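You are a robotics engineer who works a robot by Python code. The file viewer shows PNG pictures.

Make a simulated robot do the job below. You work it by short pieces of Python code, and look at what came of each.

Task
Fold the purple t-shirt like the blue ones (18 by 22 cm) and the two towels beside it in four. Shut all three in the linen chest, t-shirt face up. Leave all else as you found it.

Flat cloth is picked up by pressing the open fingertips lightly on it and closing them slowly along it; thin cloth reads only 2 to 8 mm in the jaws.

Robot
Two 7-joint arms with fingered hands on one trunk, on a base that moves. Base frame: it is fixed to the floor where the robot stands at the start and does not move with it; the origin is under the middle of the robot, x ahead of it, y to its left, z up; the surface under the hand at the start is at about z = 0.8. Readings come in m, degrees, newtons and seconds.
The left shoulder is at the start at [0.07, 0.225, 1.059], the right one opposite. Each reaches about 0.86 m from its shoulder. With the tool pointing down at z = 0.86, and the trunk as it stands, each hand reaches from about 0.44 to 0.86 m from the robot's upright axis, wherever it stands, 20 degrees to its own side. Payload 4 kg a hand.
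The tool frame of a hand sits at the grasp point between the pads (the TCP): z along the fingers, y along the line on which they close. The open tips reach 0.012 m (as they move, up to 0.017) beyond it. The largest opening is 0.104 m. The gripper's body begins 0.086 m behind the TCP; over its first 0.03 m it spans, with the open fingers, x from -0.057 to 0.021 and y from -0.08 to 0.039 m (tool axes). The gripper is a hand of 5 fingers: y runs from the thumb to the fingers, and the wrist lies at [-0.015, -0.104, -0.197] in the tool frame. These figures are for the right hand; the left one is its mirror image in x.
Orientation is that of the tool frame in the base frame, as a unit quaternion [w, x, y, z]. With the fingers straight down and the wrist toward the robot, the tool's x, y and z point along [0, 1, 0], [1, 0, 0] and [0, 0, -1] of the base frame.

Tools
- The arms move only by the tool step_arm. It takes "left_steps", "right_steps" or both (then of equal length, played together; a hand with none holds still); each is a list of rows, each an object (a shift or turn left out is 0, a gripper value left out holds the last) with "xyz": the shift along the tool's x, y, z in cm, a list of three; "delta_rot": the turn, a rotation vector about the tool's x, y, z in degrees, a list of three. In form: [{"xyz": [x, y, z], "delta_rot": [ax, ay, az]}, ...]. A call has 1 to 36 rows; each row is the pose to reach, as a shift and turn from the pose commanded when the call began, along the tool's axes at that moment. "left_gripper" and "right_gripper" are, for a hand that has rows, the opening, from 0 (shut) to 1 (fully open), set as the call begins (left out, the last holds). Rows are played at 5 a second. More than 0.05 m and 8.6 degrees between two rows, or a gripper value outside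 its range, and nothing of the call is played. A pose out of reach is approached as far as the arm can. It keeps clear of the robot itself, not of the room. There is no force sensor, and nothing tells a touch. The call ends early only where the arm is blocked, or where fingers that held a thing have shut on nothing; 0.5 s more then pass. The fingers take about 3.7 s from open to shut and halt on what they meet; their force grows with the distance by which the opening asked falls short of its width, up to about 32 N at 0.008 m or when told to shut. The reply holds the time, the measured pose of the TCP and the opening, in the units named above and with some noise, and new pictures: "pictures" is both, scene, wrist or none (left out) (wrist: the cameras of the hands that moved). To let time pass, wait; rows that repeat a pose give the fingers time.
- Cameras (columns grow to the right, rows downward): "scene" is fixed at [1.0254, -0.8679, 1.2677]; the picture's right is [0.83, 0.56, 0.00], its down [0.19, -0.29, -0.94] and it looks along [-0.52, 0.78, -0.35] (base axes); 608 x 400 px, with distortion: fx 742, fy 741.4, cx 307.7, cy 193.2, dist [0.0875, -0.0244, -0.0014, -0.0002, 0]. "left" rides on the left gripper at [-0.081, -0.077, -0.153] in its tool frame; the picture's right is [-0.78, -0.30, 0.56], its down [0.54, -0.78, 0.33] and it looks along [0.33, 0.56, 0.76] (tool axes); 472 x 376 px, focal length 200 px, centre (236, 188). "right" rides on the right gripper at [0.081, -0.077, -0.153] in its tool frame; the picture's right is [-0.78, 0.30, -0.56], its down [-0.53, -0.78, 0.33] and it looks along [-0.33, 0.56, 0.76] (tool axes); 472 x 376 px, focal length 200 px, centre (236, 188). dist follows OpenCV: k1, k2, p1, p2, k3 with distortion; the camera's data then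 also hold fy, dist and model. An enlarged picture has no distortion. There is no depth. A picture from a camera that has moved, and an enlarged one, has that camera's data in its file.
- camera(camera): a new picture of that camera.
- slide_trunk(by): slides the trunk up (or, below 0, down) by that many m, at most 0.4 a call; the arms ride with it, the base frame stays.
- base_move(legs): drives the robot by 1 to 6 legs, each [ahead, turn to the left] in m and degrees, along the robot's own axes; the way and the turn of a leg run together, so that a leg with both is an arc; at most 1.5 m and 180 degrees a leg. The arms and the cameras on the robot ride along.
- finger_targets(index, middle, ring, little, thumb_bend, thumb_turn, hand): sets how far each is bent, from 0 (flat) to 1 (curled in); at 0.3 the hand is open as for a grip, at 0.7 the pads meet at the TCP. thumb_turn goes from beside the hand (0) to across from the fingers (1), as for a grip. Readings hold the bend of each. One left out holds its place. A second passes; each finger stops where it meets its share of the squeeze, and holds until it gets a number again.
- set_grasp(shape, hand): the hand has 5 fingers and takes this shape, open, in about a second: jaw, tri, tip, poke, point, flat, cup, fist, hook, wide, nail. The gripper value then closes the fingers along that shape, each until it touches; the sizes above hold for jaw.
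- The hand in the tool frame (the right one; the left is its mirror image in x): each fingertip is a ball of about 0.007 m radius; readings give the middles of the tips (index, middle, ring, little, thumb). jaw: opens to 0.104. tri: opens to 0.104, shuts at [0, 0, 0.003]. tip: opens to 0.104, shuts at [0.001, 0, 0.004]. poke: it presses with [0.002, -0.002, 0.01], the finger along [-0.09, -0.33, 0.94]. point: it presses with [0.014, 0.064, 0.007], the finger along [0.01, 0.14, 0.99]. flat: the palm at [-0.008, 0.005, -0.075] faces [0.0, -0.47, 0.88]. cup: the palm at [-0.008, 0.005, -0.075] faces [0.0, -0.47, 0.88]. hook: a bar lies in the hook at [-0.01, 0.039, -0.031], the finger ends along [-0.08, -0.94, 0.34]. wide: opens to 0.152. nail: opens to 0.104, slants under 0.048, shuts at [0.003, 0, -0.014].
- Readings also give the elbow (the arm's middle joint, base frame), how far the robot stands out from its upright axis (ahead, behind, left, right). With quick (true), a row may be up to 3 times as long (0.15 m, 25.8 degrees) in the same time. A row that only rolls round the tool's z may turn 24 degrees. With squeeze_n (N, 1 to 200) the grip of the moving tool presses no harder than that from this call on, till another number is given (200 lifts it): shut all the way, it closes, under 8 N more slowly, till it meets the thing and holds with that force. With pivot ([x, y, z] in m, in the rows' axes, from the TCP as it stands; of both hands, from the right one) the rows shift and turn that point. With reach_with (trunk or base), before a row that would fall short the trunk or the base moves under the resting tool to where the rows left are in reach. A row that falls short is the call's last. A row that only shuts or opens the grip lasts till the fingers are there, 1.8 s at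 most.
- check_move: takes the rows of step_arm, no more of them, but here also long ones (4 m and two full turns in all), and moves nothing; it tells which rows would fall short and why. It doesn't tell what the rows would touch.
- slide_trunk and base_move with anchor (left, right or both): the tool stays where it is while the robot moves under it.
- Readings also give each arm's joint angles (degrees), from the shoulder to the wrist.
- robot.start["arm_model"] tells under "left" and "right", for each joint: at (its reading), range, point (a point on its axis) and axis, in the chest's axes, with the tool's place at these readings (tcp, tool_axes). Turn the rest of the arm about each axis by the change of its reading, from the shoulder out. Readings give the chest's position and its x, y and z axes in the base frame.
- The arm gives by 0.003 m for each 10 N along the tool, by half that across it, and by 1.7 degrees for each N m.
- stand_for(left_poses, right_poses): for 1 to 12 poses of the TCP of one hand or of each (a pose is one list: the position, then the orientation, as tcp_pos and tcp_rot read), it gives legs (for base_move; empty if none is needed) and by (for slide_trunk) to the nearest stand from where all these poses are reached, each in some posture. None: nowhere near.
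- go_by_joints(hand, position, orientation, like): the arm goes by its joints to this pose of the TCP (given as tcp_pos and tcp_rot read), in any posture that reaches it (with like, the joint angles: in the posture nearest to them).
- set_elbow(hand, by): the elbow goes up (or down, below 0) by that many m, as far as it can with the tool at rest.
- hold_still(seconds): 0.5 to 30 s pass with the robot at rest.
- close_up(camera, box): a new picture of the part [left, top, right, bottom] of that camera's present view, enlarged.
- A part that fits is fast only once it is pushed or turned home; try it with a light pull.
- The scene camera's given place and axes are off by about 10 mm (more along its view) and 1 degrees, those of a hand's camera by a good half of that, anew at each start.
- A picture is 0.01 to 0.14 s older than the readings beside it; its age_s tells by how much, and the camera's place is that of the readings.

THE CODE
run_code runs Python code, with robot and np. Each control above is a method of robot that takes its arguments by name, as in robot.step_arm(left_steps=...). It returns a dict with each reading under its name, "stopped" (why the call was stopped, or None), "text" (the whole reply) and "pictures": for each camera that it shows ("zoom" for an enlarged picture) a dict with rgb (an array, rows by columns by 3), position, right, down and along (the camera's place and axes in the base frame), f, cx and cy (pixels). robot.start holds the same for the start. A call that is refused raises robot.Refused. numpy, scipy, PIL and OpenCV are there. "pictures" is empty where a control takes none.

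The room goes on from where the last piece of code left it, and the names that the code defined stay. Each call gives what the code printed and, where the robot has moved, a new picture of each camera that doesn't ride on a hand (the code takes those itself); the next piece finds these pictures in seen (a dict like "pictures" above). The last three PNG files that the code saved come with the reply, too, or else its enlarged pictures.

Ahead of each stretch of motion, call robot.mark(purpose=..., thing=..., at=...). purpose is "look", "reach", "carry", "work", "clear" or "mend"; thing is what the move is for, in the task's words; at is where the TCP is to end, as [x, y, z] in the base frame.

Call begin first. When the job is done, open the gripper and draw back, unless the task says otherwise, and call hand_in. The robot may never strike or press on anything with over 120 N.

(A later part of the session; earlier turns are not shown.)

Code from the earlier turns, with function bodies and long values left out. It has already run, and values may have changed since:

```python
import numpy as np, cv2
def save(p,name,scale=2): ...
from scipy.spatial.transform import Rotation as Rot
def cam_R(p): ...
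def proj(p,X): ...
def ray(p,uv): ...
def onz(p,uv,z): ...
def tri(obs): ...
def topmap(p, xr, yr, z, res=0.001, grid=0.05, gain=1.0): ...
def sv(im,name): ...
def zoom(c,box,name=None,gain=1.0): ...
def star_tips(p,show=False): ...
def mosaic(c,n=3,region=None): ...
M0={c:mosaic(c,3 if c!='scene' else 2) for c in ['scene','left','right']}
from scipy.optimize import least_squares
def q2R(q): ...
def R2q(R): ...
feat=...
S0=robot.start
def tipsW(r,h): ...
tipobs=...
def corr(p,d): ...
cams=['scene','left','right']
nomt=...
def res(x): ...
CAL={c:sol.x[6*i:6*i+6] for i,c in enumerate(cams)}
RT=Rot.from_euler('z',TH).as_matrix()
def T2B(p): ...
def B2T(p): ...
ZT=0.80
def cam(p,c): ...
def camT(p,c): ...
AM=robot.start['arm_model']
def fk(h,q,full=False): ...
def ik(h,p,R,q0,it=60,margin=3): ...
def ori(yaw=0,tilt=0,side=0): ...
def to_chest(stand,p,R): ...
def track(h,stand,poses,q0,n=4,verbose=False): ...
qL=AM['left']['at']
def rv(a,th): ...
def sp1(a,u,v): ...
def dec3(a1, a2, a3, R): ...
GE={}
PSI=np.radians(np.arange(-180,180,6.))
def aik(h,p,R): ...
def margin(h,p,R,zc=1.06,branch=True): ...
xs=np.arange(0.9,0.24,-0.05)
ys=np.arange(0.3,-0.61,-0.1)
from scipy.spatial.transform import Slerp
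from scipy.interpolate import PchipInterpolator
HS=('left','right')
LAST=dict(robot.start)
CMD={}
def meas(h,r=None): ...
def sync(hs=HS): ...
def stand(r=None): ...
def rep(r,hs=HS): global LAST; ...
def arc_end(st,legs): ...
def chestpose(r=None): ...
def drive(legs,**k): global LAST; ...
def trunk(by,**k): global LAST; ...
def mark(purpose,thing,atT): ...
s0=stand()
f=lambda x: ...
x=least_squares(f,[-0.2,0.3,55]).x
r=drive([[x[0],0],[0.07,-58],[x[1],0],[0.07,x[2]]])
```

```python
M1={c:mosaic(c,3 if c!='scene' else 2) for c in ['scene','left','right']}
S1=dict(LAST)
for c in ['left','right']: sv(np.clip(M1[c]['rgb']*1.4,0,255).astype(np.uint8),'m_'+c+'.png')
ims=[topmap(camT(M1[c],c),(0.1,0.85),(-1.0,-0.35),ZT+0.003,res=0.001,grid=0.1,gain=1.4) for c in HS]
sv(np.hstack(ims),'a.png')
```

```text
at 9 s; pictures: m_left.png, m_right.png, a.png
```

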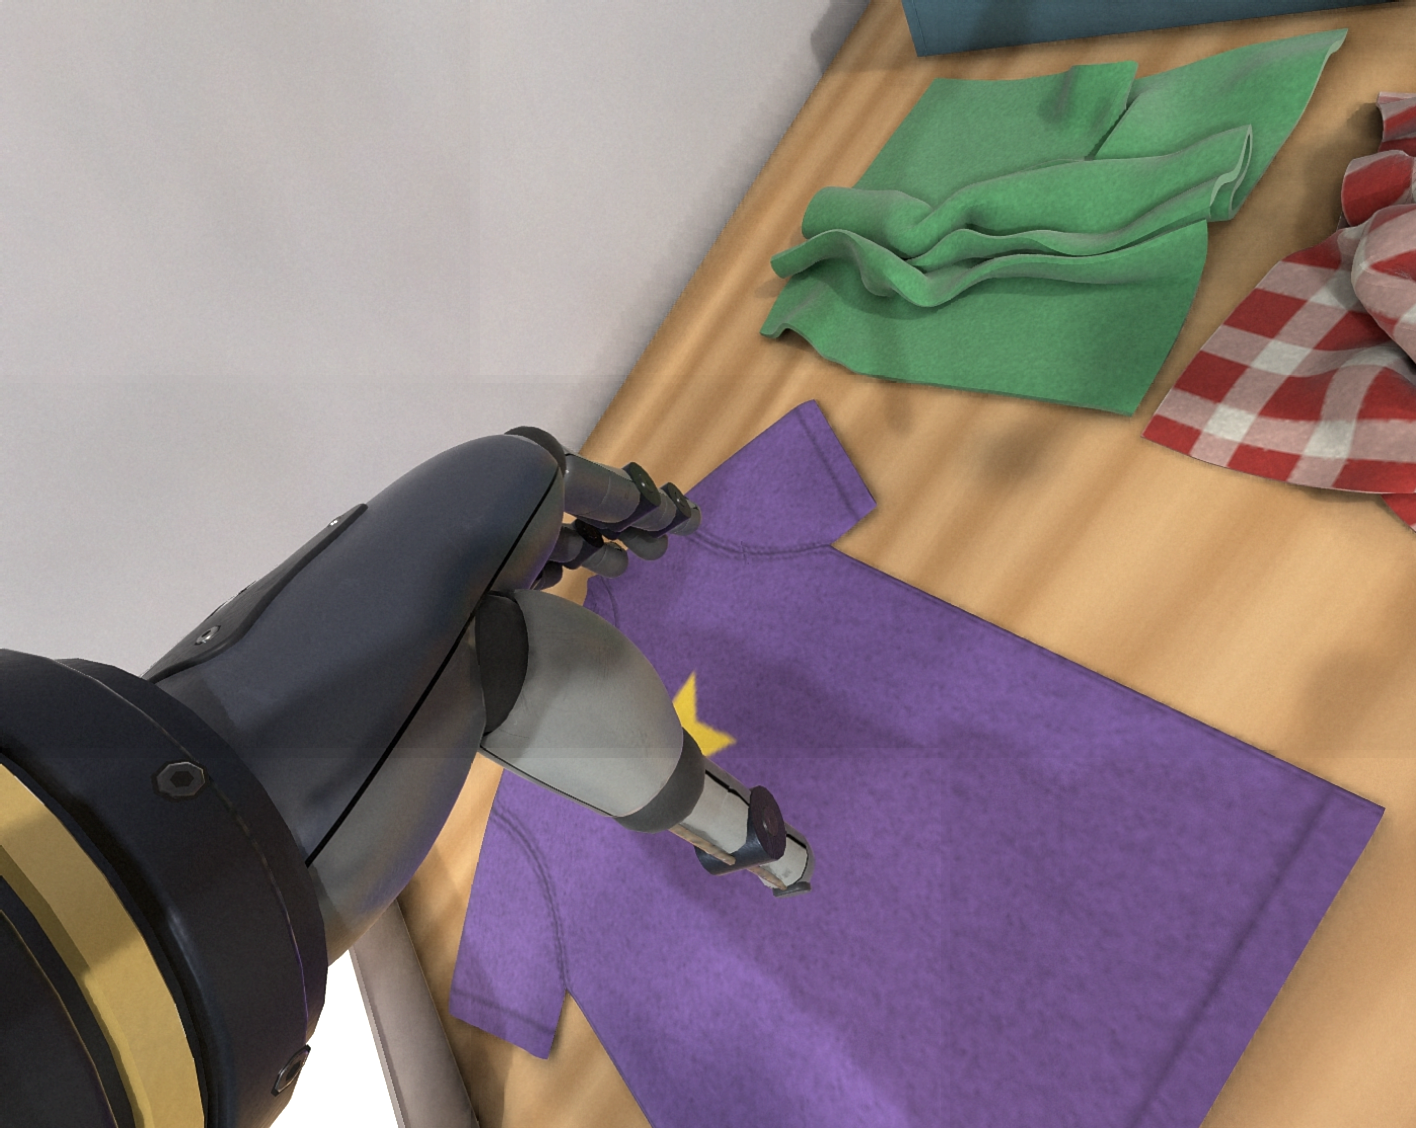

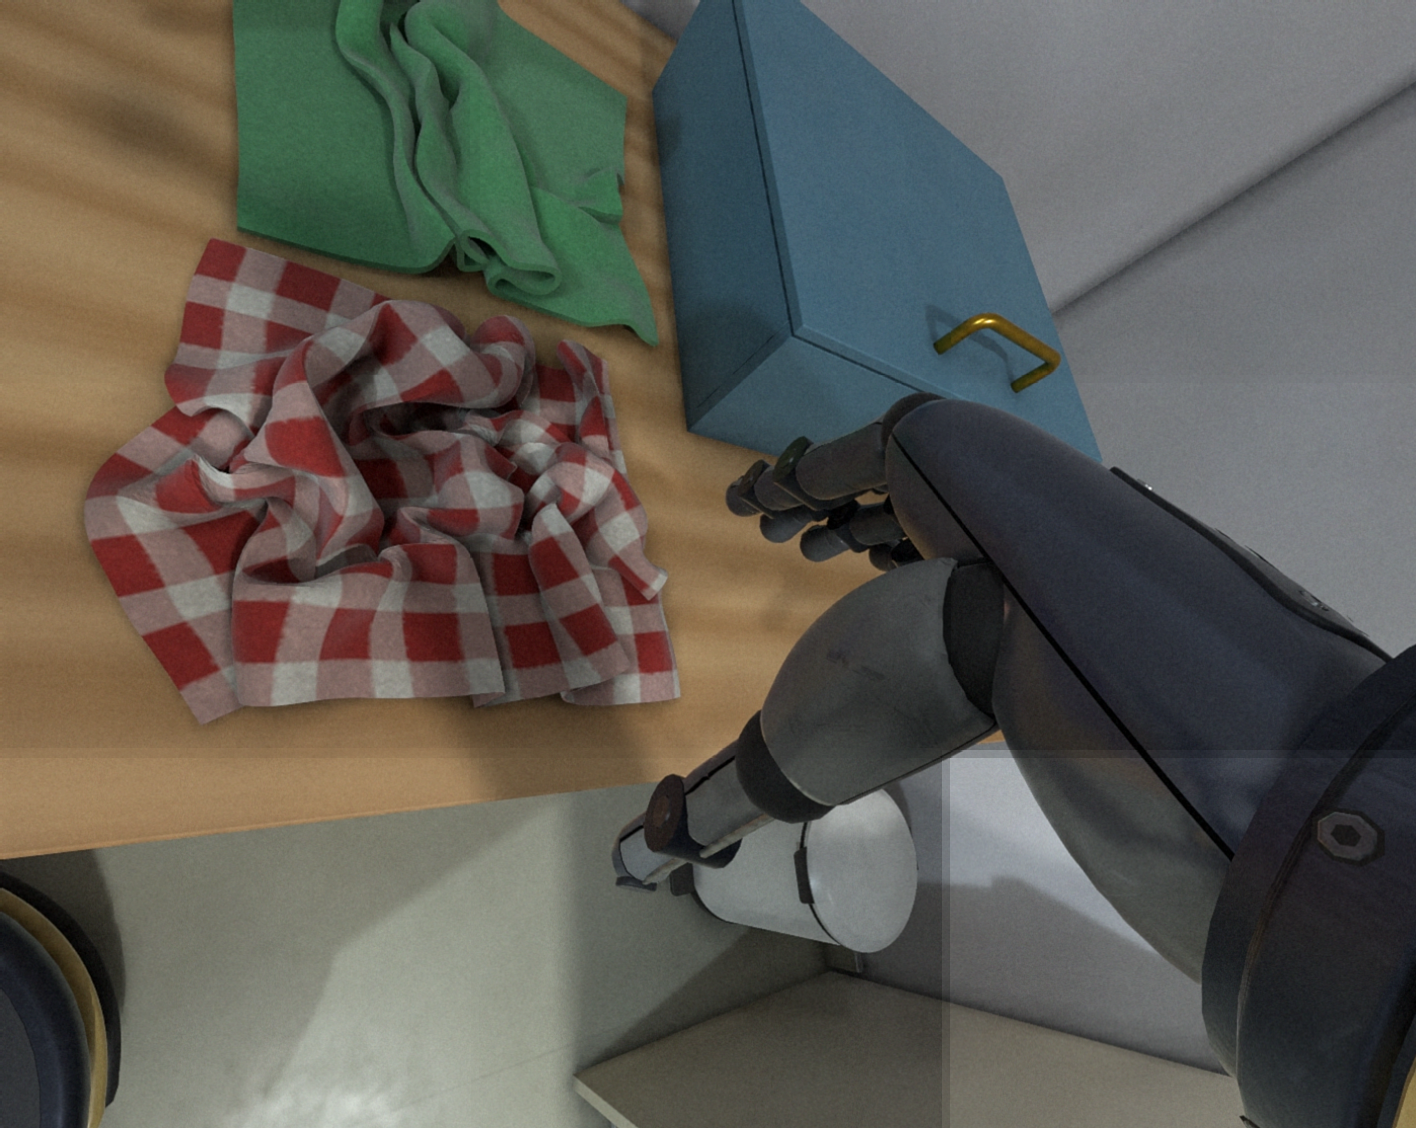

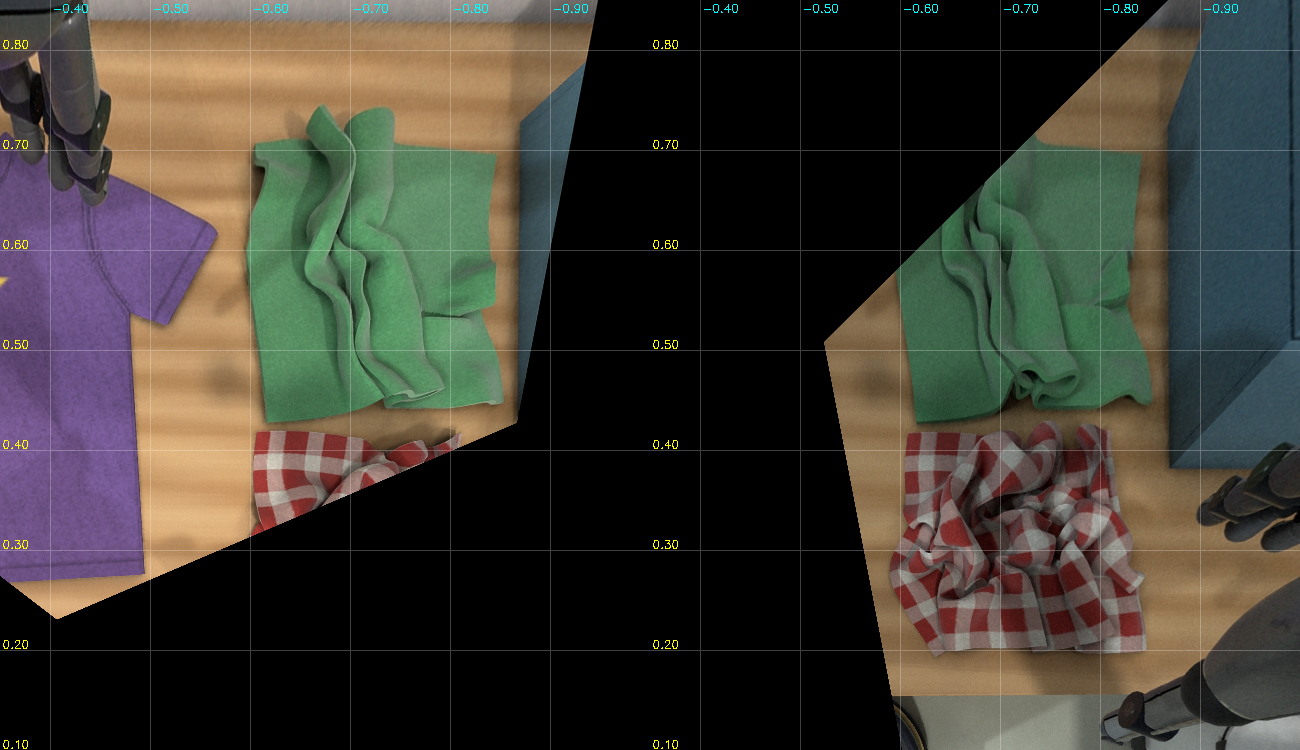

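```python
V={'scene':('scene',M0['scene']),'left':('left',M0['left']),'right':('right',M0['right']),'l1':('left',M1['left']),'r1':('right',M1['right'])}
for n,uv in dict(slRt=(815,400),slRb=(877,503),pitR=(832,545),hemR=(1385,808),slLt=(450,1012),slLb=(547,1059),pitL=(568,989),s_ra=(693,672),s_rl=(737,738)).items(): feat[n]['l1']=uv
feat['chBL']={'l1':(919,56),'r1':(653,92),'right':(940,372)}
feat['gNL']={'l1':(1134,413),'r1':(238,232),'right':(793,586)}
feat['gFR']={'l1':(935,80),'r1':(626,99)}
feat['rFL']={'l1':(1142,436),'r1':(211,240),'right':(781,597)}
feat['rNL']={'r1':(202,724),'right':(843,965)}
feat['rNR']={'r1':(680,697),'right':(1034,918)}
names=list(feat)
def res(x):
    D={c:x[6*i:6*i+6] for i,c in enumerate(cams)}; zt=x[18]; X=x[19:].reshape(-1,3); r=[]
    C={v:corr(V[v][1],D[V[v][0]]) for v in V}
    for c in cams:
        s=(0.010,0.012) if c=='scene' else (0.005,0.008)
        r+=list(D[c][:3]/s[0])+list(D[c][3:]/s[1])
    for k,n in enumerate(names):
        for c,uv in feat[n].items(): r+=list((proj(C[c],X[k])-uv)/2.0)
        r.append((X[k,2]-zt)/(0.001 if n[0:2]=='s_' else 0.004))
    for c,h,i,uv in tipobs:
        T=nomt[h][i]@q2R(S0[h+'_tcp_rot']).T+np.array(S0[h+'_tcp_pos'])
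        r+=list((proj(C[c],T)-uv)/(2.5 if c=='scene' else 5))
    return np.array(r)
x0=np.r_[np.concatenate([CAL[c] for c in cams]),0.804,np.concatenate([onz(cam(V[list(feat[n])[0]][1],V[list(feat[n])[0]][0]),list(feat[n].values())[0],0.804) for n in names])]
sol=least_squares(res,x0,loss='soft_l1')
CAL={c:sol.x[6*i:6*i+6] for i,c in enumerate(cams)}
for c in cams: print(c,(CAL[c][:3]*1000).round(1),np.degrees(CAL[c][3:]).round(2))
print('z',sol.x[18],'rms',np.sqrt(np.mean(sol.fun**2)))
F={n:B2T(sol.x[19:].reshape(-1,3)[k]) for k,n in enumerate(names)}
for n in F: print(n,F[n].round(4))
r1=camT(M1['right'],'right')
def above(p,uv,xy):
    v=ray(p,uv); t=np.dot(np.array(xy[:2])-p['position'][:2],v[:2])/np.dot(v[:2],v[:2]); return p['position']+t*v
cf=onz(r1,(689,431),0.80); ct=above(r1,(801,325),cf); print('front-left',cf.round(3),ct.round(3),above(r1,(793,335),cf).round(3))
print('back right',onz(r1,(1002,177),ct[2]).round(3),'feet',onz(r1,(939,349),ct[2]).round(3),onz(r1,(1016,388),ct[2]).round(3))
f1=onz(r1,(939,349),ct[2]); print('top',above(r1,(985,319),f1).round(3))
for z in (0.4,0.5,0.6,0.75): print('other table',onz(r1,(575,1077),z).round(2),onz(r1,(829,971),z).round(2))
print('wall corner?',onz(r1,(1055,317),0.8).round(2),'bin',onz(r1,(860,870),0.3).round(2))
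```

```text
scene [ -9.4   2.2 -23.3] [ 0.66 -0.44 -0.04]
left [-3.2  2.8 -2.6] [ 0.27 -0.28  0.19]
right [-1.6  8.9  6.2] [ 0.79 -0.46  0.12]
z 0.8034657441281466 rms 0.5446205673907908
s_top [ 0.6009 -0.3074  0.8036]
s_ra [ 0.5698 -0.3571  0.8041]
s_rl [ 0.5129 -0.343   0.8036]
s_ll [ 0.5087 -0.2843  0.8037]
s_la [ 0.564  -0.2624  0.8035]
colL [ 0.7091 -0.2476  0.8015]
colR [ 0.7161 -0.3535  0.8013]
slLt [ 0.5856 -0.0474  0.802 ]
slLb [ 0.4978 -0.1105  0.8049]
pitL [ 0.5156 -0.1453  0.8018]
slRt [ 0.6181 -0.5666  0.8024]
slRb [ 0.5232 -0.5166  0.8049]
pitR [ 0.5344 -0.4803  0.8025]
hemR [ 0.2757 -0.4953  0.8033]
hemL [ 0.2561 -0.166   0.8035]
chBL [ 0.731  -0.8732  0.8005]
gNL [ 0.4271 -0.6182  0.8025]
gFR [ 0.6949 -0.8434  0.8031]
rFL [ 0.4183 -0.6088  0.8003]
rNL [ 0.1943 -0.6352  0.8018]
rNR [ 0.1992 -0.8469  0.802 ]
front-left [ 0.385 -0.875  0.8  ] [ 0.386 -0.874  0.917] [ 0.386 -0.874  0.91 ]
back right [ 0.735 -1.244  0.917] feet [ 0.422 -1.014  0.917] [ 0.423 -1.117  0.917]
top [ 0.422 -1.015  0.952]
other table [-0.12 -0.94  0.4 ] [-0.11 -1.3   0.4 ]
other table [-0.08 -0.9   0.5 ] [-0.07 -1.21  0.5 ]
other table [-0.04 -0.86  0.6 ] [-0.03 -1.12  0.6 ]
other table [ 0.02 -0.8   0.75] [ 0.02 -0.98  0.75]
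wall corner? [ 0.8  -1.64  0.8 ] bin [-0.03 -1.5   0.3 ]
at 9 s; pictures: none, as the robot has not moved
```

```python
from scipy.spatial.transform import RotationSpline
def plan(W,v=0.035,w=7.5,n=None,ease=True,lin=False):
    """W: {hand:[(p,R),...]} same lengths -> {hand:[(p,R) rows]}"""
    hs=list(W); K=len(W[hs[0]])
    Ps={h:np.array([CMD[h][0]]+[np.array(p,float) for p,_ in W[h]]) for h in hs}
    Rs={h:Rot.from_matrix(np.array([CMD[h][1]]+[R for _,R in W[h]])) for h in hs}
    seg=np.max([np.maximum(np.linalg.norm(np.diff(Ps[h],axis=0),axis=1)/v,np.degrees((Rs[h][1:]*Rs[h][:-1].inv()).magnitude())/w) for h in hs],axis=0)+1e-4
    s=np.r_[0,np.cumsum(seg)]
    ss=np.linspace(0,s[-1],600); PP={};RR={}
    for h in hs:
        PP[h]=(lambda P_:(lambda u:np.stack([np.interp(u,s,P_[:,i]) for i in range(3)],-1)))(Ps[h]) if (lin or K==1) else PchipInterpolator(s,Ps[h])
        RR[h]=Slerp(s,Rs[h])
    c=np.max([np.maximum(np.linalg.norm(np.diff(PP[h](ss),axis=0),axis=1)/v,np.degrees((RR[h](ss)[1:]*RR[h](ss)[:-1].inv()).magnitude())/w) for h in hs],axis=0)+1e-9
    c=np.r_[0,np.cumsum(c)]; L=c[-1]
    N=n or int(max(1,np.ceil(L+(1.5 if ease and L>2.5 else 0))))
    if ease and N>=4:
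        wt=np.ones(N); wt[0]=0.5; wt[-1]=0.35; wt[-2]=0.75
    else: wt=np.ones(N)
    u=np.clip(np.interp(np.cumsum(wt)/wt.sum()*L,c,ss),0,s[-1])
    return {h:list(zip(PP[h](u),RR[h](u).as_matrix())) for h in hs}
def rows_of(h,poses):
    p0,Rc=CMD[h]
    return [{'xyz':[float(x) for x in Rc.T@(p-p0)*100],'delta_rot':[float(x) for x in np.degrees(Rot.from_matrix(Rc.T@R).as_rotvec())]} for p,R in poses]
def chk(PL):
    kw={}
    for h in PL:
        ps=PL[h]
        if len(ps)>36: ps=[ps[int(i)] for i in np.linspace(0,len(ps)-1,36)]
        kw[h+'_steps']=rows_of(h,ps)
    r=robot.check_move(**kw); return r
def play(PL,g=None,**k):
    global LAST
    N=len(next(iter(PL.values()))); r=None
    for i in range(0,N,36):
        kw=dict(k)
        for h in PL:
            kw[h+'_steps']=rows_of(h,PL[h][i:i+36])
            if g and h in g and i==0: kw[h+'_gripper']=float(g[h])
        r=robot.step_arm(**kw); LAST={**LAST,**r}
        for h in PL: CMD[h]=PL[h][i:i+36][-1]
        far=any(np.linalg.norm(meas(h)[0]-CMD[h][0])>0.015 for h in PL)
        if r['stopped'] or far:
            rep(r,list(PL)); print(r['text']); sync(list(PL)); return r
    rep(r,list(PL)); return r
def go(W,g=None,v=0.035,w=7.5,n=None,ease=True,lin=False,**k): return play(plan(W,v,w,n,ease,lin),g,**k)
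GL=np.array([0.5995,-0.5385,0]); GR=np.array([0.296,-0.469,0]); Z=np.array([0,0,1.])
RL_,RR_=ori(-72),ori(-84)
PL=plan({'left':[(GL+0.93*Z+[-0.04,0.03,0],ori(-60)),(GL+0.84*Z,RL_)],'right':[(GR+0.93*Z+[0,-0.08,0],ori(-70)),(GR+0.84*Z,RR_)]})
print(len(PL['left'])); r=chk(PL); print(r['text'])
```

```text
12
every row is in reach
left fingertips at the last pose, as now bent (base frame): [[0.792, -0.317, 0.837], [0.806, -0.307, 0.836], [0.819, -0.297, 0.84], [0.829, -0.285, 0.859], [0.721, -0.224, 0.838]]
right fingertips at the last pose, as now bent (base frame): [[0.485, -0.369, 0.837], [0.47, -0.378, 0.836], [0.455, -0.386, 0.84], [0.441, -0.392, 0.859], [0.424, -0.269, 0.838]]
at 9 s; pictures: scene
```

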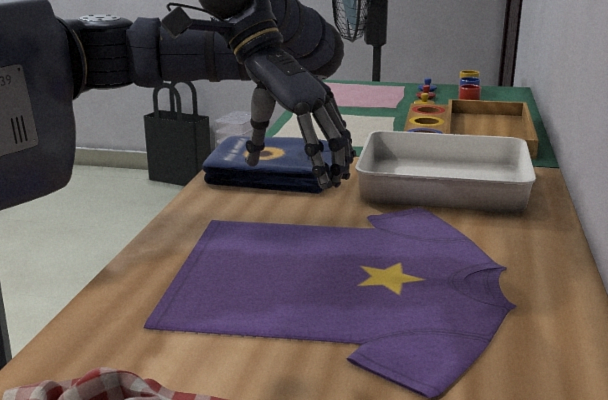

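```python
mark('reach','purple t-shirt',GR+0.812*Z)
r=play(PL,{'left':0.33,'right':0.33})
for h in HS: print(h,r[h+'_fingertips'],r[h+'_bend'],r[h+'_elbow'])
def snap(c,box=None,name=None,gain=1.4,n=3):
    if box is None: p=mosaic(c,n if c!='scene' else 2)
    else: p=zoom(c,box)
    if name: sv(np.clip(p['rgb']*gain,0,255).astype(np.uint8),name)
    return camT(p,c)
def tipsT(h): 
    p,R=meas(h); return np.array(LAST[h+'_fingertips'])@R.T+p
ims=[]
for h in HS:
    p=snap(h,[150,120,320,270] if h=='left' else [152,120,322,270]); 
    im=np.clip(p['rgb']*1.5,0,255).astype(np.uint8).copy()
    for t_ in tipsT(h):
        for z_,col in ((t_[2],(0,255,0)),(0.8035,(255,0,0))):
            uv=proj(p,[t_[0],t_[1],z_]); cv2.circle(im,tuple(int(a) for a in uv),4,col,1)
    ims.append(im)
sv(cv2.resize(np.hstack(ims),None,fx=1.5,fy=1.5),'a.png')
```

```text
t=11.4 stopped: None stand [ -0.091  -0.293 -27.765   1.058]
   left [ 0.5995 -0.538   0.8397] err mm [ 0.   0.5 -0.3] deg 0.4 w 0.0323 q [ 78  20 -65  52  79 -63 -18]
   right [ 0.2957 -0.469   0.8398] err mm [-0.3  0.  -0.2] deg 0.2 w 0.0327 q [ 100   -2 -103  102  -96  110  -22]
left [[-0.0058, 0.024, 0.0042], [0.011, 0.0238, 0.0036], [0.0276, 0.0249, 0.0007], [0.043, 0.0269, -0.012], [0.0, -0.024, 0.0028]] [0.57, 0.57, 0.57, 0.57, 0.58, 1.0] [0.437, -0.025, 0.999]
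right [[0.0057, 0.0239, 0.0036], [-0.0113, 0.0236, 0.0034], [-0.0269, 0.0252, 0.0002], [-0.0426, 0.0264, -0.0112], [-0.0002, -0.0233, 0.0033]] [0.57, 0.57, 0.57, 0.57, 0.58, 1.0] [0.402, -0.537, 1.114]
at 11 s; pictures: scene, a.png
```

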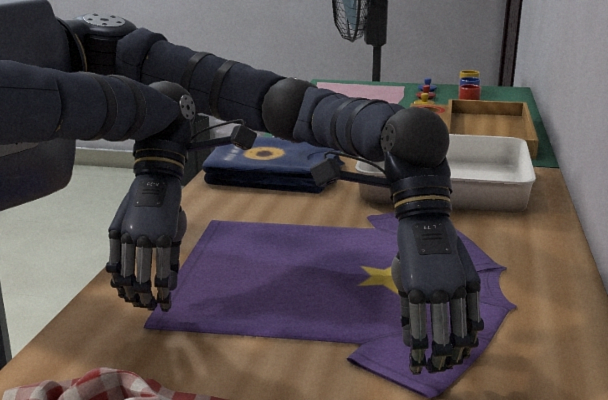

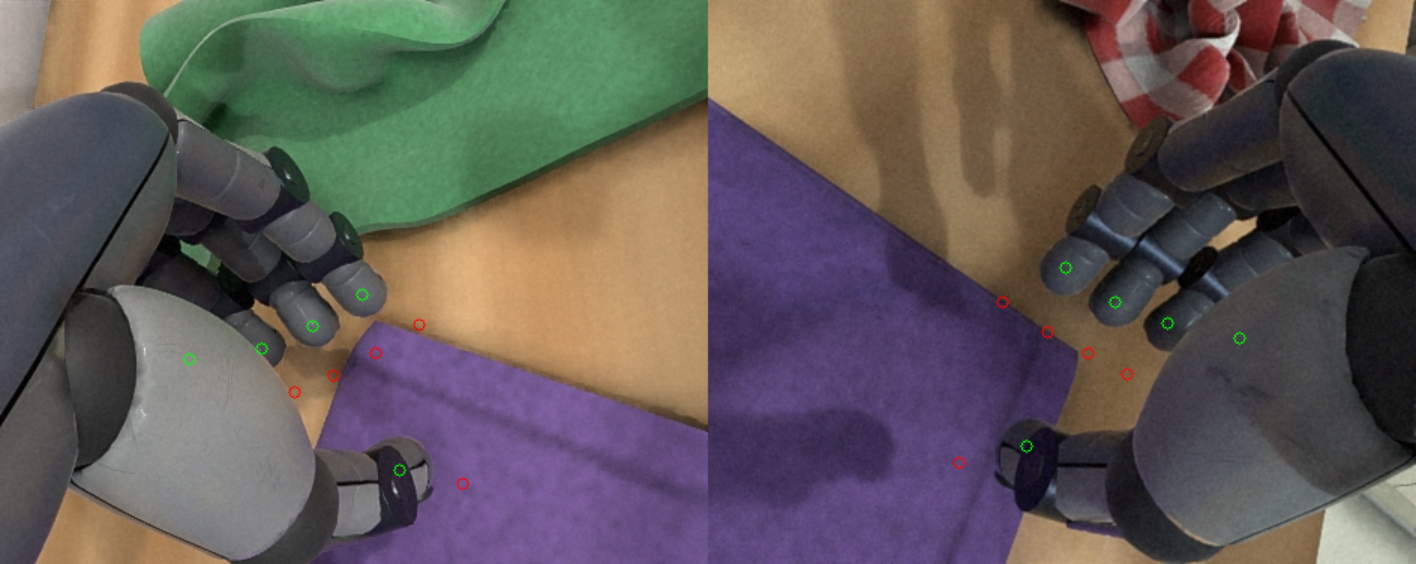

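```python
GL=GL-0.008*RL_[:,1]+0.001*RL_[:,0]; GR=GR-0.004*RR_[:,1]
def tp(hs=HS):
    for h in hs: print('    ',h,'tips z',tipsT(h)[:,2].round(4),'y',np.array(LAST[h+'_fingertips'])[:,1],LAST[h+'_bend'])
r=go({'left':[(GL+0.822*Z,RL_),(GL+0.8115*Z,RL_)],'right':[(GR+0.822*Z,RR_),(GR+0.8115*Z,RR_)]},v=0.01); tp()
def both(name='a.png',gain=1.5,box=None,fx=1.5):
    ims=[]
    for h in HS:
        b=box or [150,130,320,266]
        if h=='right': b=[472-b[2],b[1],472-b[0],b[3]]
        p=snap(h,b); ims.append(np.clip(p['rgb']*gain*(1.2 if h=='right' else 1),0,255).astype(np.uint8))
    H=min(i.shape[0] for i in ims)
    sv(cv2.resize(np.hstack([i[:H] for i in ims]),None,fx=fx,fy=fx,interpolation=cv2.INTER_CUBIC),name)
both()
```

```text
t=13.0 stopped: None stand [ -0.091  -0.293 -27.765   1.056]
   left [ 0.5975 -0.5306  0.8136] err mm [-0.5 -0.   2.1] deg 0.2 w 0.0327 q [ 75  21 -65  54  78 -61 -18]
   right [ 0.2957 -0.4652  0.8133] err mm [ 0.2 -0.2  1.8] deg 0.4 w 0.0334 q [  94   -2 -101  101 -102  113  -22]
     left tips z [0.8094 0.81   0.8129 0.8255 0.8107] y [ 0.024   0.0238  0.0249  0.0269 -0.0239] [0.57, 0.57, 0.57, 0.57, 0.58, 1.0]
     right tips z [0.8097 0.8098 0.8129 0.8242 0.8102] y [ 0.0239  0.0236  0.0252  0.0264 -0.0251] [0.57, 0.57, 0.57, 0.57, 0.57, 1.0]
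at 13 s; pictures: scene, a.png
```

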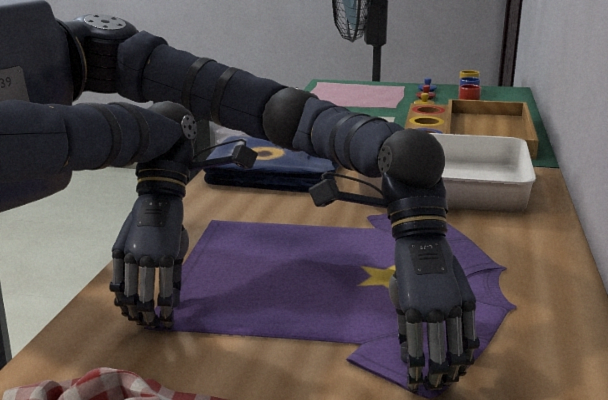

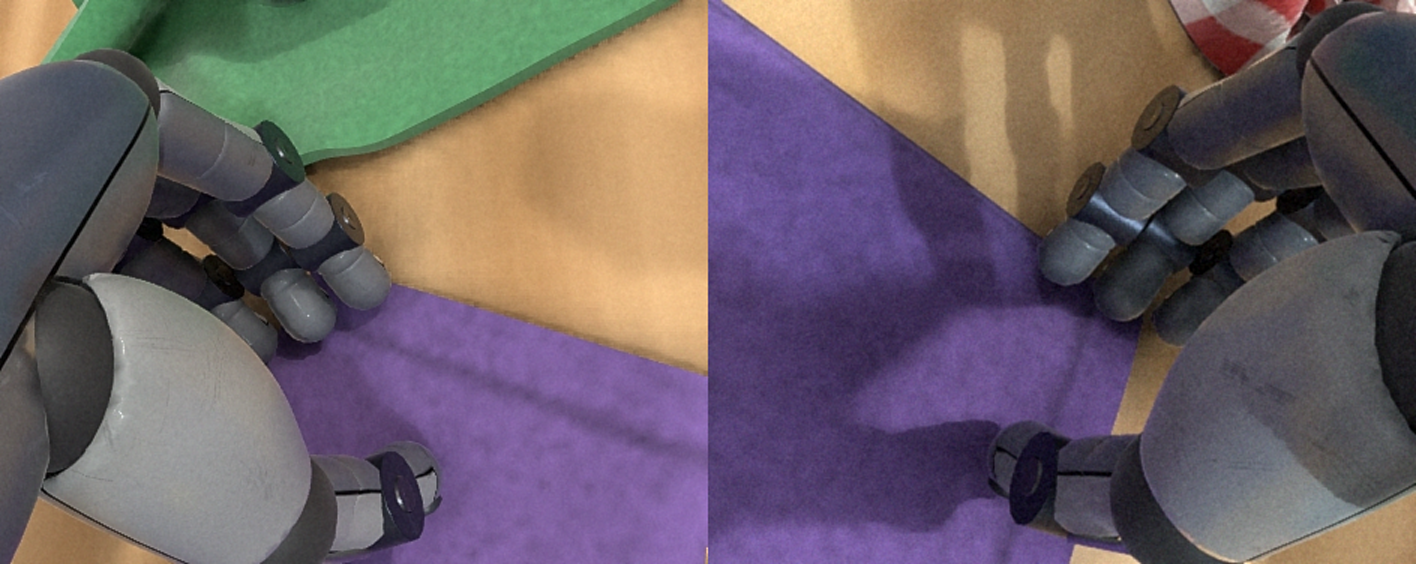

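```python
def grip(g,**k): return play({h:[CMD[h]] for h in g},g,**k)
mark('work','purple t-shirt',GR+0.812*Z)
r=grip({'left':0,'right':0}); tp(); both()
```

```text
t=15.5 stopped: None stand [ -0.092  -0.293 -27.765   1.056]
   left [ 0.5972 -0.5303  0.814 ] err mm [-0.8  0.3  2.5] deg 0.2 w 0.0 q [ 75  21 -65  54  78 -61 -18]
   right [ 0.2954 -0.4646  0.8138] err mm [-0.2  0.4  2.3] deg 0.2 w 0.0 q [  94   -2 -101  101 -102  113  -23]
     left tips z [0.8084 0.8107 0.8135 0.8258 0.8091] y [ 0.0053  0.0015  0.0003  0.0022 -0.0051] [0.65, 0.71, 0.72, 0.72, 0.7, 1.0]
     right tips z [0.8078 0.8101 0.8128 0.8257 0.8096] y [ 0.0041  0.0034 -0.0004  0.0022 -0.0095] [0.68, 0.71, 0.71, 0.72, 0.7, 1.0]
at 16 s; pictures: scene, a.png
```

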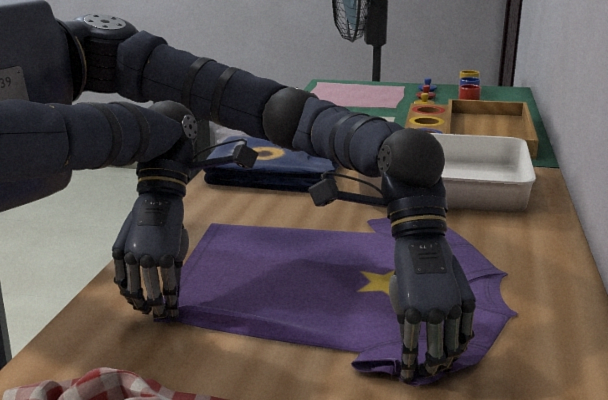

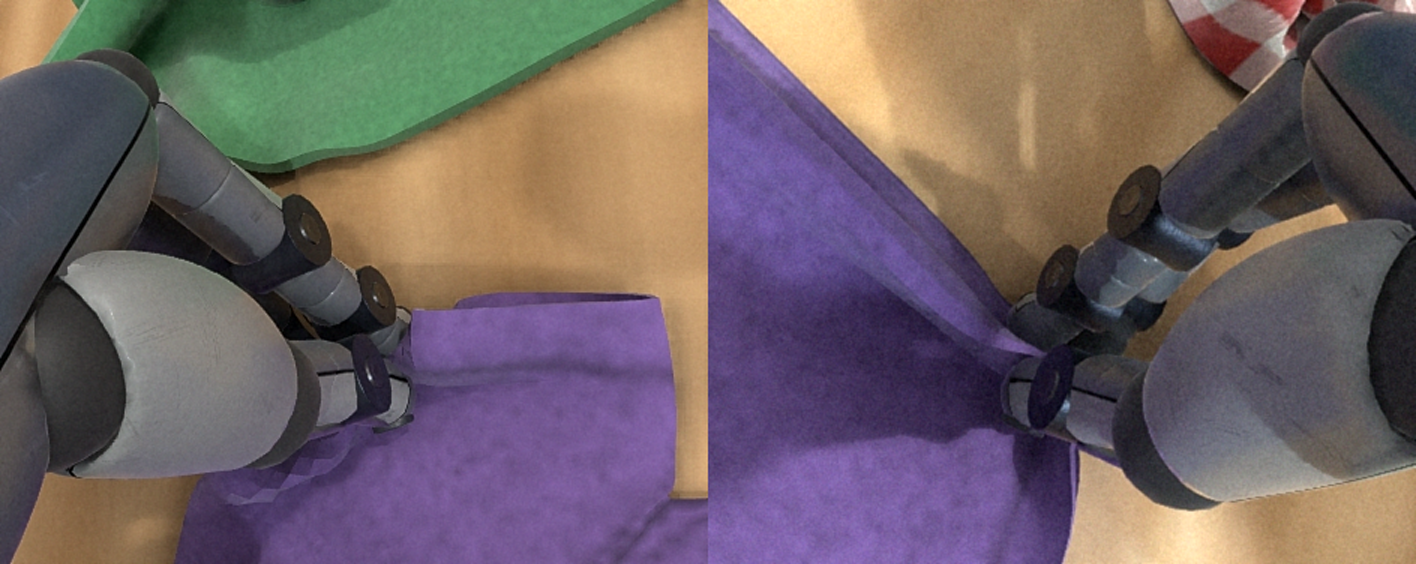

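```python
mark('work','purple t-shirt',[0.30,-0.44,0.87])
AX=np.array([np.cos(np.radians(3.5)),np.sin(np.radians(3.5)),0])
pr=np.array([0.297,-0.455,0.86]); pl=pr+AX*0.297+[0,-0.04,0.07]
r=go({'left':[(pl,RL_)],'right':[(pr,RR_)]},v=0.025); tp(); both(box=[130,100,380,300])
p=snap('scene',[100,180,540,400],'b.png')
```

```text
t=17.5 stopped: None stand [ -0.091  -0.293 -27.765   1.058]
   left [ 0.5933 -0.4765  0.9308] err mm [-0.2  0.3  0.8] deg 0.1 w 0.0 q [ 83  30 -62  65  82 -73 -13]
   right [ 0.2969 -0.4551  0.86  ] err mm [-0.1 -0.1 -0. ] deg 0.1 w 0.0 q [ 99  -3 -98 100 -97 115 -23]
     left tips z [0.9263 0.9266 0.9303 0.9426 0.9273] y [ 0.0071  0.      0.0003  0.0022 -0.0041] [0.65, 0.71, 0.72, 0.72, 0.7, 1.0]
     right tips z [0.854  0.8554 0.8592 0.8721 0.8558] y [ 0.0041  0.0042 -0.0004  0.0022 -0.0095] [0.68, 0.71, 0.71, 0.72, 0.7, 1.0]
at 18 s; pictures: scene, a.png, b.png
```

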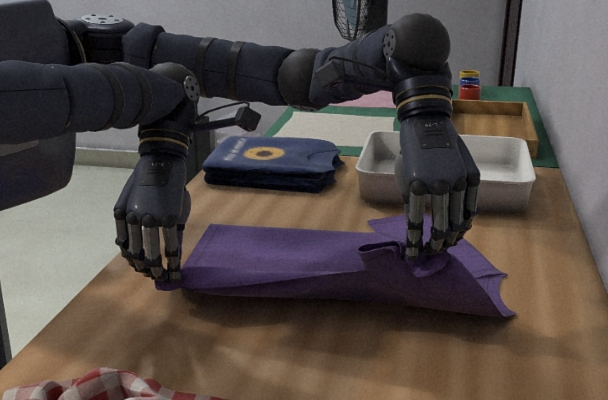

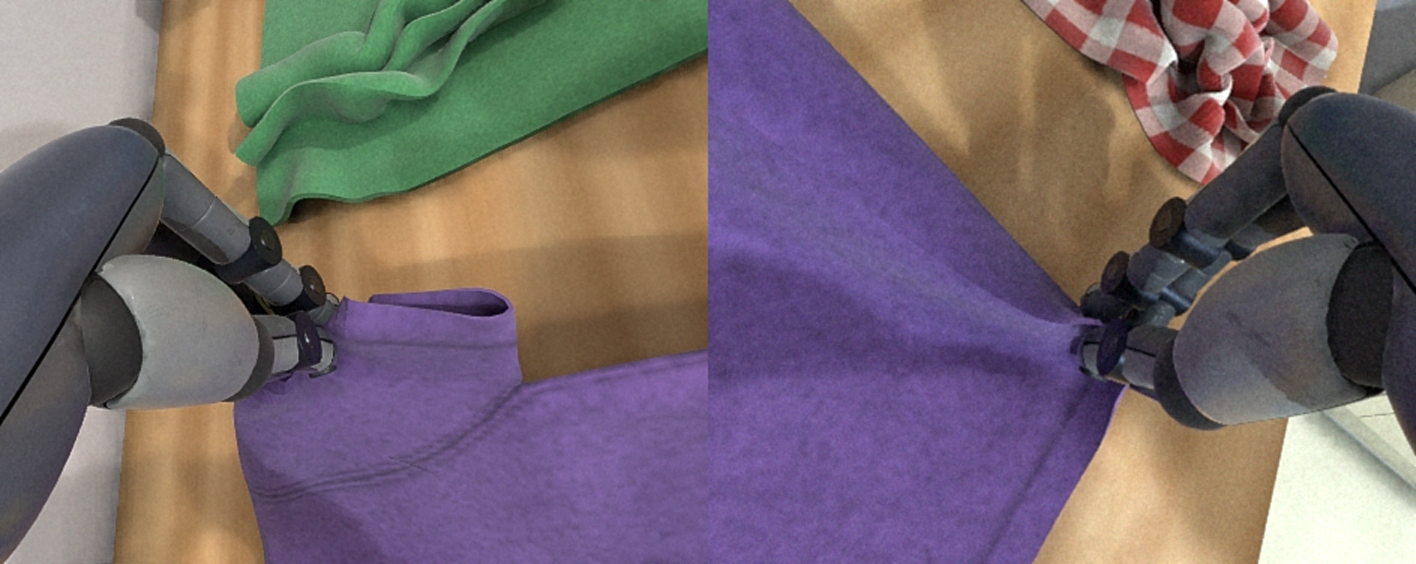

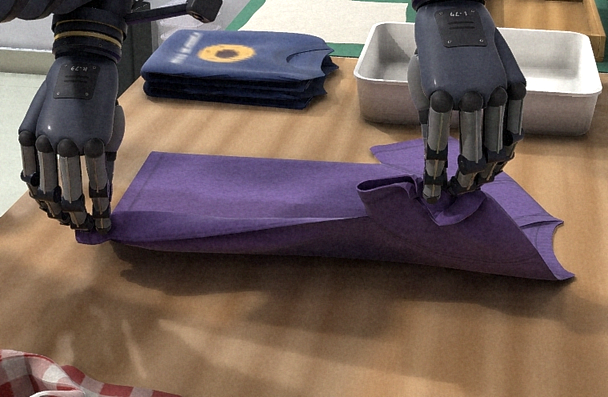

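```python
mark('work','purple t-shirt',[0.297,-0.455,1.06])
r=trunk(0.21)
def pair(pr,ang,dz=0.085,d=0.297):
    a=np.radians(ang); return np.array(pr)+[d*np.cos(a),d*np.sin(a),dz]
prA=np.array([0.36,-0.55,1.15]); prB=np.array([0.37,-0.60,1.235])
W={'left':[(pair(prA,20),ori(-72+16,10)),(pair(prB,45),ori(-72+41.5,25))],'right':[(prA,ori(-84+16,10)),(prB,ori(-84+41.5,25))]}
PL=plan(W,v=0.025); print(len(PL['left']),chk(PL)['text'])
```

```text
t=20.8 stopped: None stand [ -0.09   -0.293 -27.765   1.27 ]
   left [ 0.5939 -0.4768  1.1383] err mm [0. 0. 0.] deg 0.0 w 0.0 q [ 83  30 -63  65  82 -72 -13]
   right [ 0.2974 -0.4546  1.0687] err mm [0. 0. 0.] deg 0.0 w 0.0 q [ 98  -3 -98 100 -97 115 -23]
13 every row is in reach
left fingertips at the last pose, as now bent (base frame): [[0.691, -0.149, 1.32], [0.688, -0.128, 1.319], [0.688, -0.112, 1.321], [0.686, -0.098, 1.334], [0.682, -0.14, 1.317]]
right fingertips at the last pose, as now bent (base frame): [[0.578, -0.41, 1.234], [0.572, -0.425, 1.234], [0.56, -0.441, 1.236], [0.552, -0.454, 1.248], [0.563, -0.411, 1.229]]
at 21 s; pictures: scene
```

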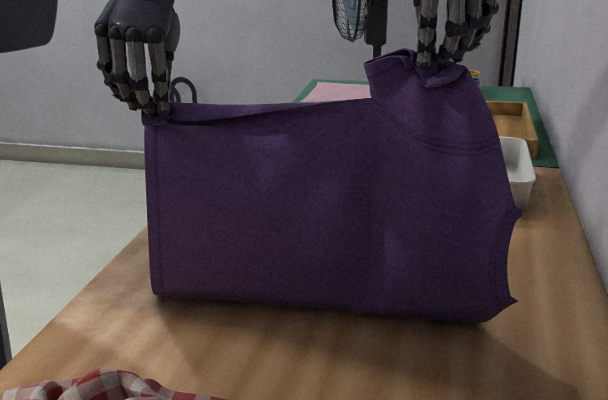

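```python
DZ=0.07
prB=np.array([0.37,-0.60,1.25])
W={'left':[(pair(prA+[0,0,0.03],15,DZ),ori(-72+11.5,10)),(pair(prB,45,DZ),ori(-72+41.5,25))],'right':[(prA+[0,0,0.03],ori(-84+11.5,10)),(prB,ori(-84+41.5,25))]}
mark('work','purple t-shirt',prB)
r=go(W,v=0.025,w=5)
if not r['stopped']:
    p=snap('scene',None,'b.png',1.3)
    r=drive([[0.0,27.8]])
```

```text
t=24.3 stopped: None stand [ -0.091  -0.293 -27.765   1.268]
   left [ 0.5787 -0.3899  1.3215] err mm [-1.3  0.1  1.5] deg 0.3 w 0.0 q [ 94  49 -61 102  53 -78  46]
   right [ 0.3691 -0.6003  1.2515] err mm [-0.9 -0.3  1.5] deg 0.3 w 0.0 q [ 131   20 -111  114 -117   87  -71]
t=27.7 stopped: None stand [-0.091 -0.293  0.301  1.268]
   left [ 0.5459 -0.0624  1.3217] err mm [0. 0. 0.] deg 0.0 w 0.0 q [ 94  49 -61 102  53 -78  45]
   right [ 0.4593 -0.3465  1.2515] err mm [0. 0. 0.] deg 0.0 w 0.0 q [ 131   20 -111  114 -117   87  -71]
at 28 s; pictures: scene, b.png
```

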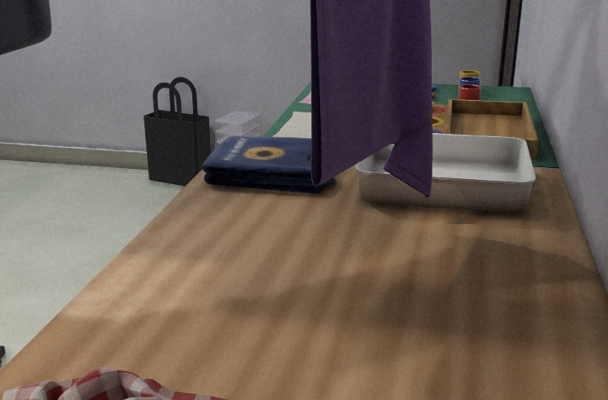

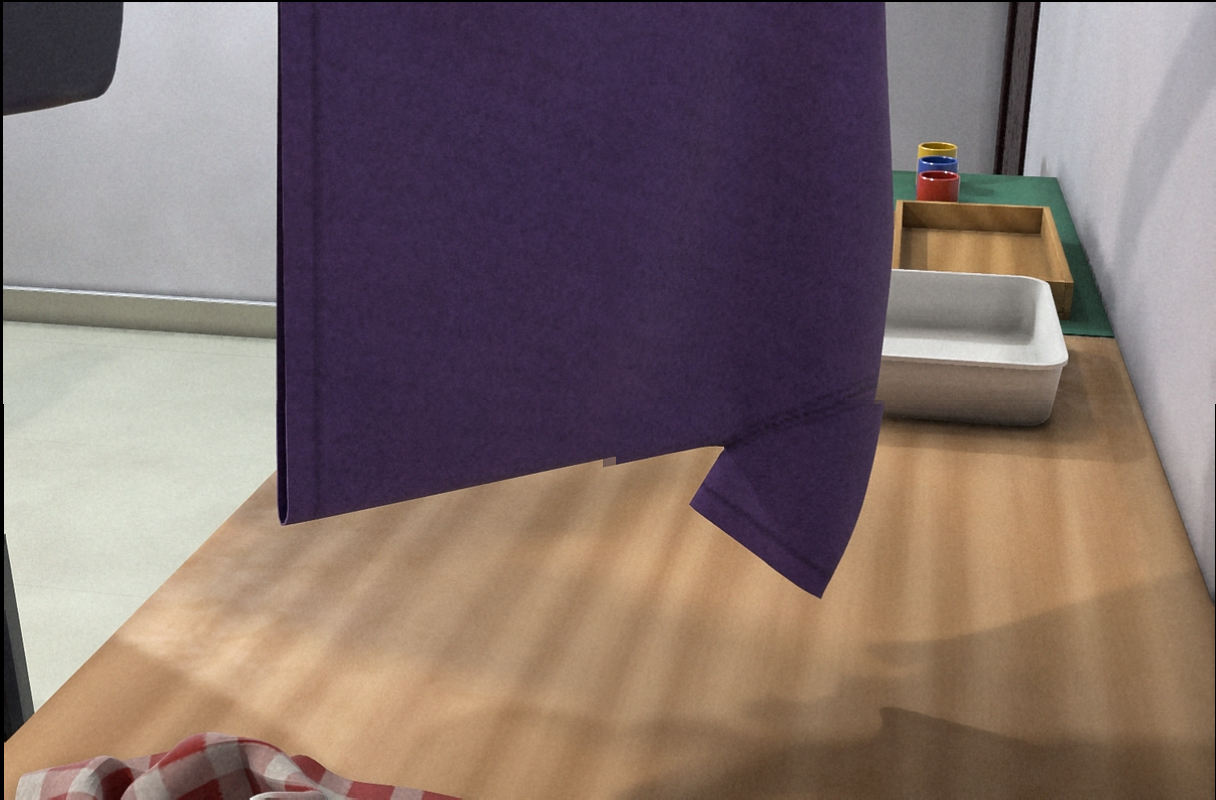

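```python
s_=camT(seen['scene'],'scene')
def onplane(p,uv,p0,n):
    v=ray(p,uv); return p['position']+v*np.dot(np.array(p0)-p['position'],n)/np.dot(v,n)
pL,pR=CMD['left'][0],CMD['right'][0]; dd=pL-pR; nn=np.cross(dd,Z)
for uv in [(430,196),(316,184),(384,171),(400,146)]: print(uv,onplane(s_,uv,pR,nn).round(3))
LH=-0.525; YL,YR=14.5,2.5
def pr2(a,z,phi,tilt,off=0.07):
    p=np.array([a,LH,z]); q=p+[-off*np.cos(np.radians(phi)),0.297,off*np.sin(np.radians(phi))]
    return (q,ori(YL,tilt)),(p,ori(YR,tilt))
def mk(L): return {'left':[x[0] for x in L],'right':[x[1] for x in L]}
for tl in (25,35):
    PL=plan(mk([pr2(0.745,1.23,90,tl),pr2(0.70,1.17,88,tl),pr2(0.55,1.05,80,tl),pr2(0.35,0.90,62,25)]),v=0.025,w=5); print(tl,len(PL['left']),chk(PL)['text'][:600])
```

```text
(430, 196) [0.593 0.093 0.771]
(316, 184) [ 0.457 -0.353  0.948]
(384, 171) [ 0.524 -0.133  0.894]
(400, 146) [ 0.543 -0.071  0.916]
25 38 right hand would fall short: row 28, 29, 30, 31, 32, 33, 34, 35, 36 (row 28: joint 5 at its end (1 is at the shoulder); short by 0.023 m and 1.0 degrees; another posture of the arm reaches the last pose; with reach_with the robot looks for a place from which the rows are in reach)
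left fingertips at the last pose, as now bent (base frame): [[0.391, -0.093, 0.96], [0.375, -0.08, 0.96], [0.364, -0.068, 0.961], [0.353, -0.059, 0.974], [0.38, -0.09, 0.959]]
right fingertips at the last pose, as now bent (base frame): [[0.527, -0.344, 0.898], [0.532, -0.36, 0.898], [0.536, -0.378, 0.899], [0.539, -
35 38 right hand would fall short: row 21, 22, 23, 24, 25, 26, 27, 28, 29, 30, 31, 32, 33, 34, 35, 36 (row 21: joint 5 at its end (1 is at the shoulder); short by 0.006 m and 0.0 degrees; another posture of the arm reaches the last pose; with reach_with the robot looks for a place from which the rows are in reach)
left fingertips at the last pose, as now bent (base frame): [[0.391, -0.093, 0.96], [0.375, -0.08, 0.96], [0.364, -0.068, 0.961], [0.353, -0.059, 0.974], [0.38, -0.09, 0.959]]
right fingertips at the last pose, as now bent (base frame): [[0.527, -0.344, 0.898], [0.532, -0.36, 0.898], [0.53
at 31 s; pictures: scene
```

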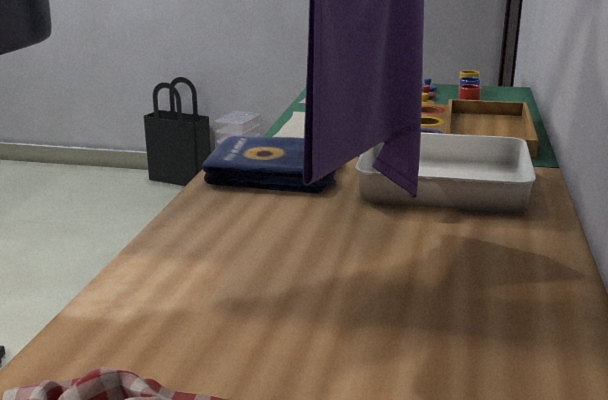

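```python
def short(PL):
    t=chk(PL)['text']; return ' | '.join(l[:330] for l in t.split('\n') if 'fingertips' not in l)
for t0,t1,t2,t3 in [(20,15,10,10),(15,10,5,5),(20,10,0,0),(25,20,10,10),(20,15,10,20)]:
    PL=plan(mk([pr2(0.745,1.22,90,t0),pr2(0.70,1.16,88,t1),pr2(0.55,1.04,80,t2),pr2(0.35,0.90,62,t3)]),v=0.03,w=5); print((t0,t1,t2,t3),len(PL['left']),short(PL))
for a,z,t_ in [(0.745,1.22,20),(0.55,1.04,10),(0.35,0.9,10),(0.35,0.9,25),(0.4,0.82,0)]:
    p,R=pr2(a,z,90,t_)[1]; Q,E,m=aik('right',*to_chest(stand(),p,R)); k=(Q[:,5]>0)&(E[:,1]<-0.15)
    print(a,z,t_); 
    for q,e in list(zip(Q[k],E[k]))[::4]: print('   ',q.round(),e.round(2))
```

```text
(20, 15, 10, 10) 32 left hand would fall short: row 12, 13 (row 12: the arm is stretched; short by 0.01 m and 2.0 degrees; another posture of the arm reaches the last pose; with reach_with the robot looks for a place from which the rows are in reach) | right hand would fall short: row 29, 30, 31, 32 (row 29: joint 5 at its end (1 is at the shoulder); short by 0.006 m and 0.0 degrees; another posture of the arm reaches the last pose; with reach_with the robot looks for a place from which the rows are in reach)
(15, 10, 5, 5) 32 left hand would fall short: row 12, 13, 14 (row 12: the arm is stretched; short by 0.023 m and 4.0 degrees; another posture of the arm reaches the last pose; with reach_with the robot looks for a place from which the rows are in reach) | right hand would fall short: row 31, 32 (row 31: joint 5 at its end (1 is at the shoulder); short by 0.005 m and 0.0 degrees; another posture of the arm reaches the last pose; with reach_with the robot looks for a place from which the rows are in reach)
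(20, 10, 0, 0) 32 left hand would fall short: row 12, 13 (row 12: the arm is stretched; short by 0.01 m and 2.0 degrees; another posture of the arm reaches the last pose; with reach_with the robot looks for a place from which the rows are in reach)
(25, 20, 10, 10) 32 right hand would fall short: row 29, 30, 31, 32 (row 29: joint 5 at its end (1 is at the shoulder); short by 0.006 m and 0.0 degrees; another posture of the arm reaches the last pose; with reach_with the robot looks for a place from which the rows are in reach)
(20, 15, 10, 20) 32 left hand would fall short: row 12, 13 (row 12: the arm is stretched; short by 0.01 m and 2.0 degrees; another posture of the arm reaches the last pose; with reach_with the robot looks for a place from which the rows are in reach) | right hand would fall short: row 27, 28, 29, 30, 31, 32 (row 27: joint 5 at its end (1 is at the shoulder); short by 0.006 m and 0.0 degrees; another posture of the arm reaches the last pose; with reach_with the robot looks for a place from which the rows are in reach)
0.745 1.22 20
    [111. -15. 123.  44.  90.  38. 138.] [ 0.38 -0.16  0.11]
    [ 117.   16. -145.   44.  -55.   26. -160.] [ 0.36 -0.3   0.13]
    [ 110.   22. -120.   44.  -83.   35. -154.] [ 0.37 -0.33  0.1 ]
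    [ 101.   24.  -94.   44. -104.   44. -155.] [ 0.37 -0.34  0.06]
    [  92.   23.  -68.   44. -123.   52. -160.] [ 0.38 -0.34  0.02]
    [  84.   18.  -43.   44. -141.   59. -167.] [ 0.39 -0.31 -0.02]
    [ 83. -10.  37.  44. 156.  63. 159.] [ 0.4  -0.18 -0.02]
    [ 90. -15.  61.  44. 138.  58. 150.] [ 0.39 -0.15  0.01]
0.55 1.04 10
    [ 120.   39. -143.  101. -133.   34.  -90.] [ 0.31 -0.42  0.12]
    [ 100.   50. -113.  101. -132.   48. -109.] [ 0.29 -0.47  0.03]
    [  72.   52.  -75.  101. -137.   61. -126.] [ 0.28 -0.47 -0.06]
    [  49.   42.  -42.  101. -146.   73. -142.] [ 0.27 -0.44 -0.15]
    [  38.   27.  -20.  101. -157.   83. -159.] [ 0.27 -0.37 -0.22]
    [ -60.  141.   37.  101. -133.   34.  -90.] [ 0.31 -0.42  0.12]
0.35 0.9 10
0.35 0.9 25
    [  85.   56. -144.  131.  155.   74.  -55.] [ 0.26 -0.49 -0.03]
    [ 46.  68. -98. 131. 154.  64. -77.] [ 0.17 -0.52 -0.1 ]
    [  -0.   60.  -44.  131.  158.   55. -101.] [ 0.08 -0.5  -0.18]
    [ -20.  -10.   13.  131. -163.   50.  156.] [-0.03 -0.17 -0.31]
0.4 0.82 0
    [  77.   52. -123.  109. -164.   48.  -82.] [ 0.28 -0.47 -0.06]
    [  46.   56.  -83.  109. -161.   54. -107.] [ 0.22 -0.49 -0.14]
    [  18.   48.  -46.  109. -162.   60. -130.] [ 0.15 -0.46 -0.22]
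at 32 s; pictures: scene
```

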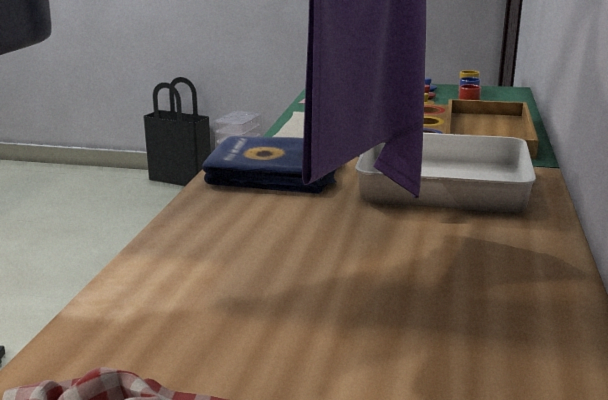

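```python
PL=plan(mk([pr2(0.66,1.25,90,26),pr2(0.742,1.215,90,27),pr2(0.715,1.17,89,22),pr2(0.55,1.035,80,3)]),v=0.025,w=5); s=short(PL); print(len(PL['left']),s)
if s.startswith('every'):
    mark('work','purple t-shirt',[0.55,LH,1.035])
    r=play(PL); p=snap('scene',None,'b.png',1.3)
    ims=[snap(h,None,None,n=1) for h in HS]; sv(cv2.resize(np.clip(np.hstack([i['rgb'] for i in ims])*1.5,0,255).astype(np.uint8),None,fx=1.5,fy=1.5),'a.png')
```

```text
28 every row is in reach
t=38.6 stopped: None stand [-0.091 -0.294  0.306  1.272]
   left [ 0.5373 -0.2295  1.1038] err mm [-0.5 -1.5 -0.1] deg 0.3 w 0.0 q [ 85  21 -79  91  45 -93  79]
   right [ 0.5502 -0.5259  1.035 ] err mm [ 0.2 -0.9 -0. ] deg 0.3 w 0.0 q [ 108   45 -123   96 -118   44 -115]
at 39 s; pictures: scene, b.png, a.png
```

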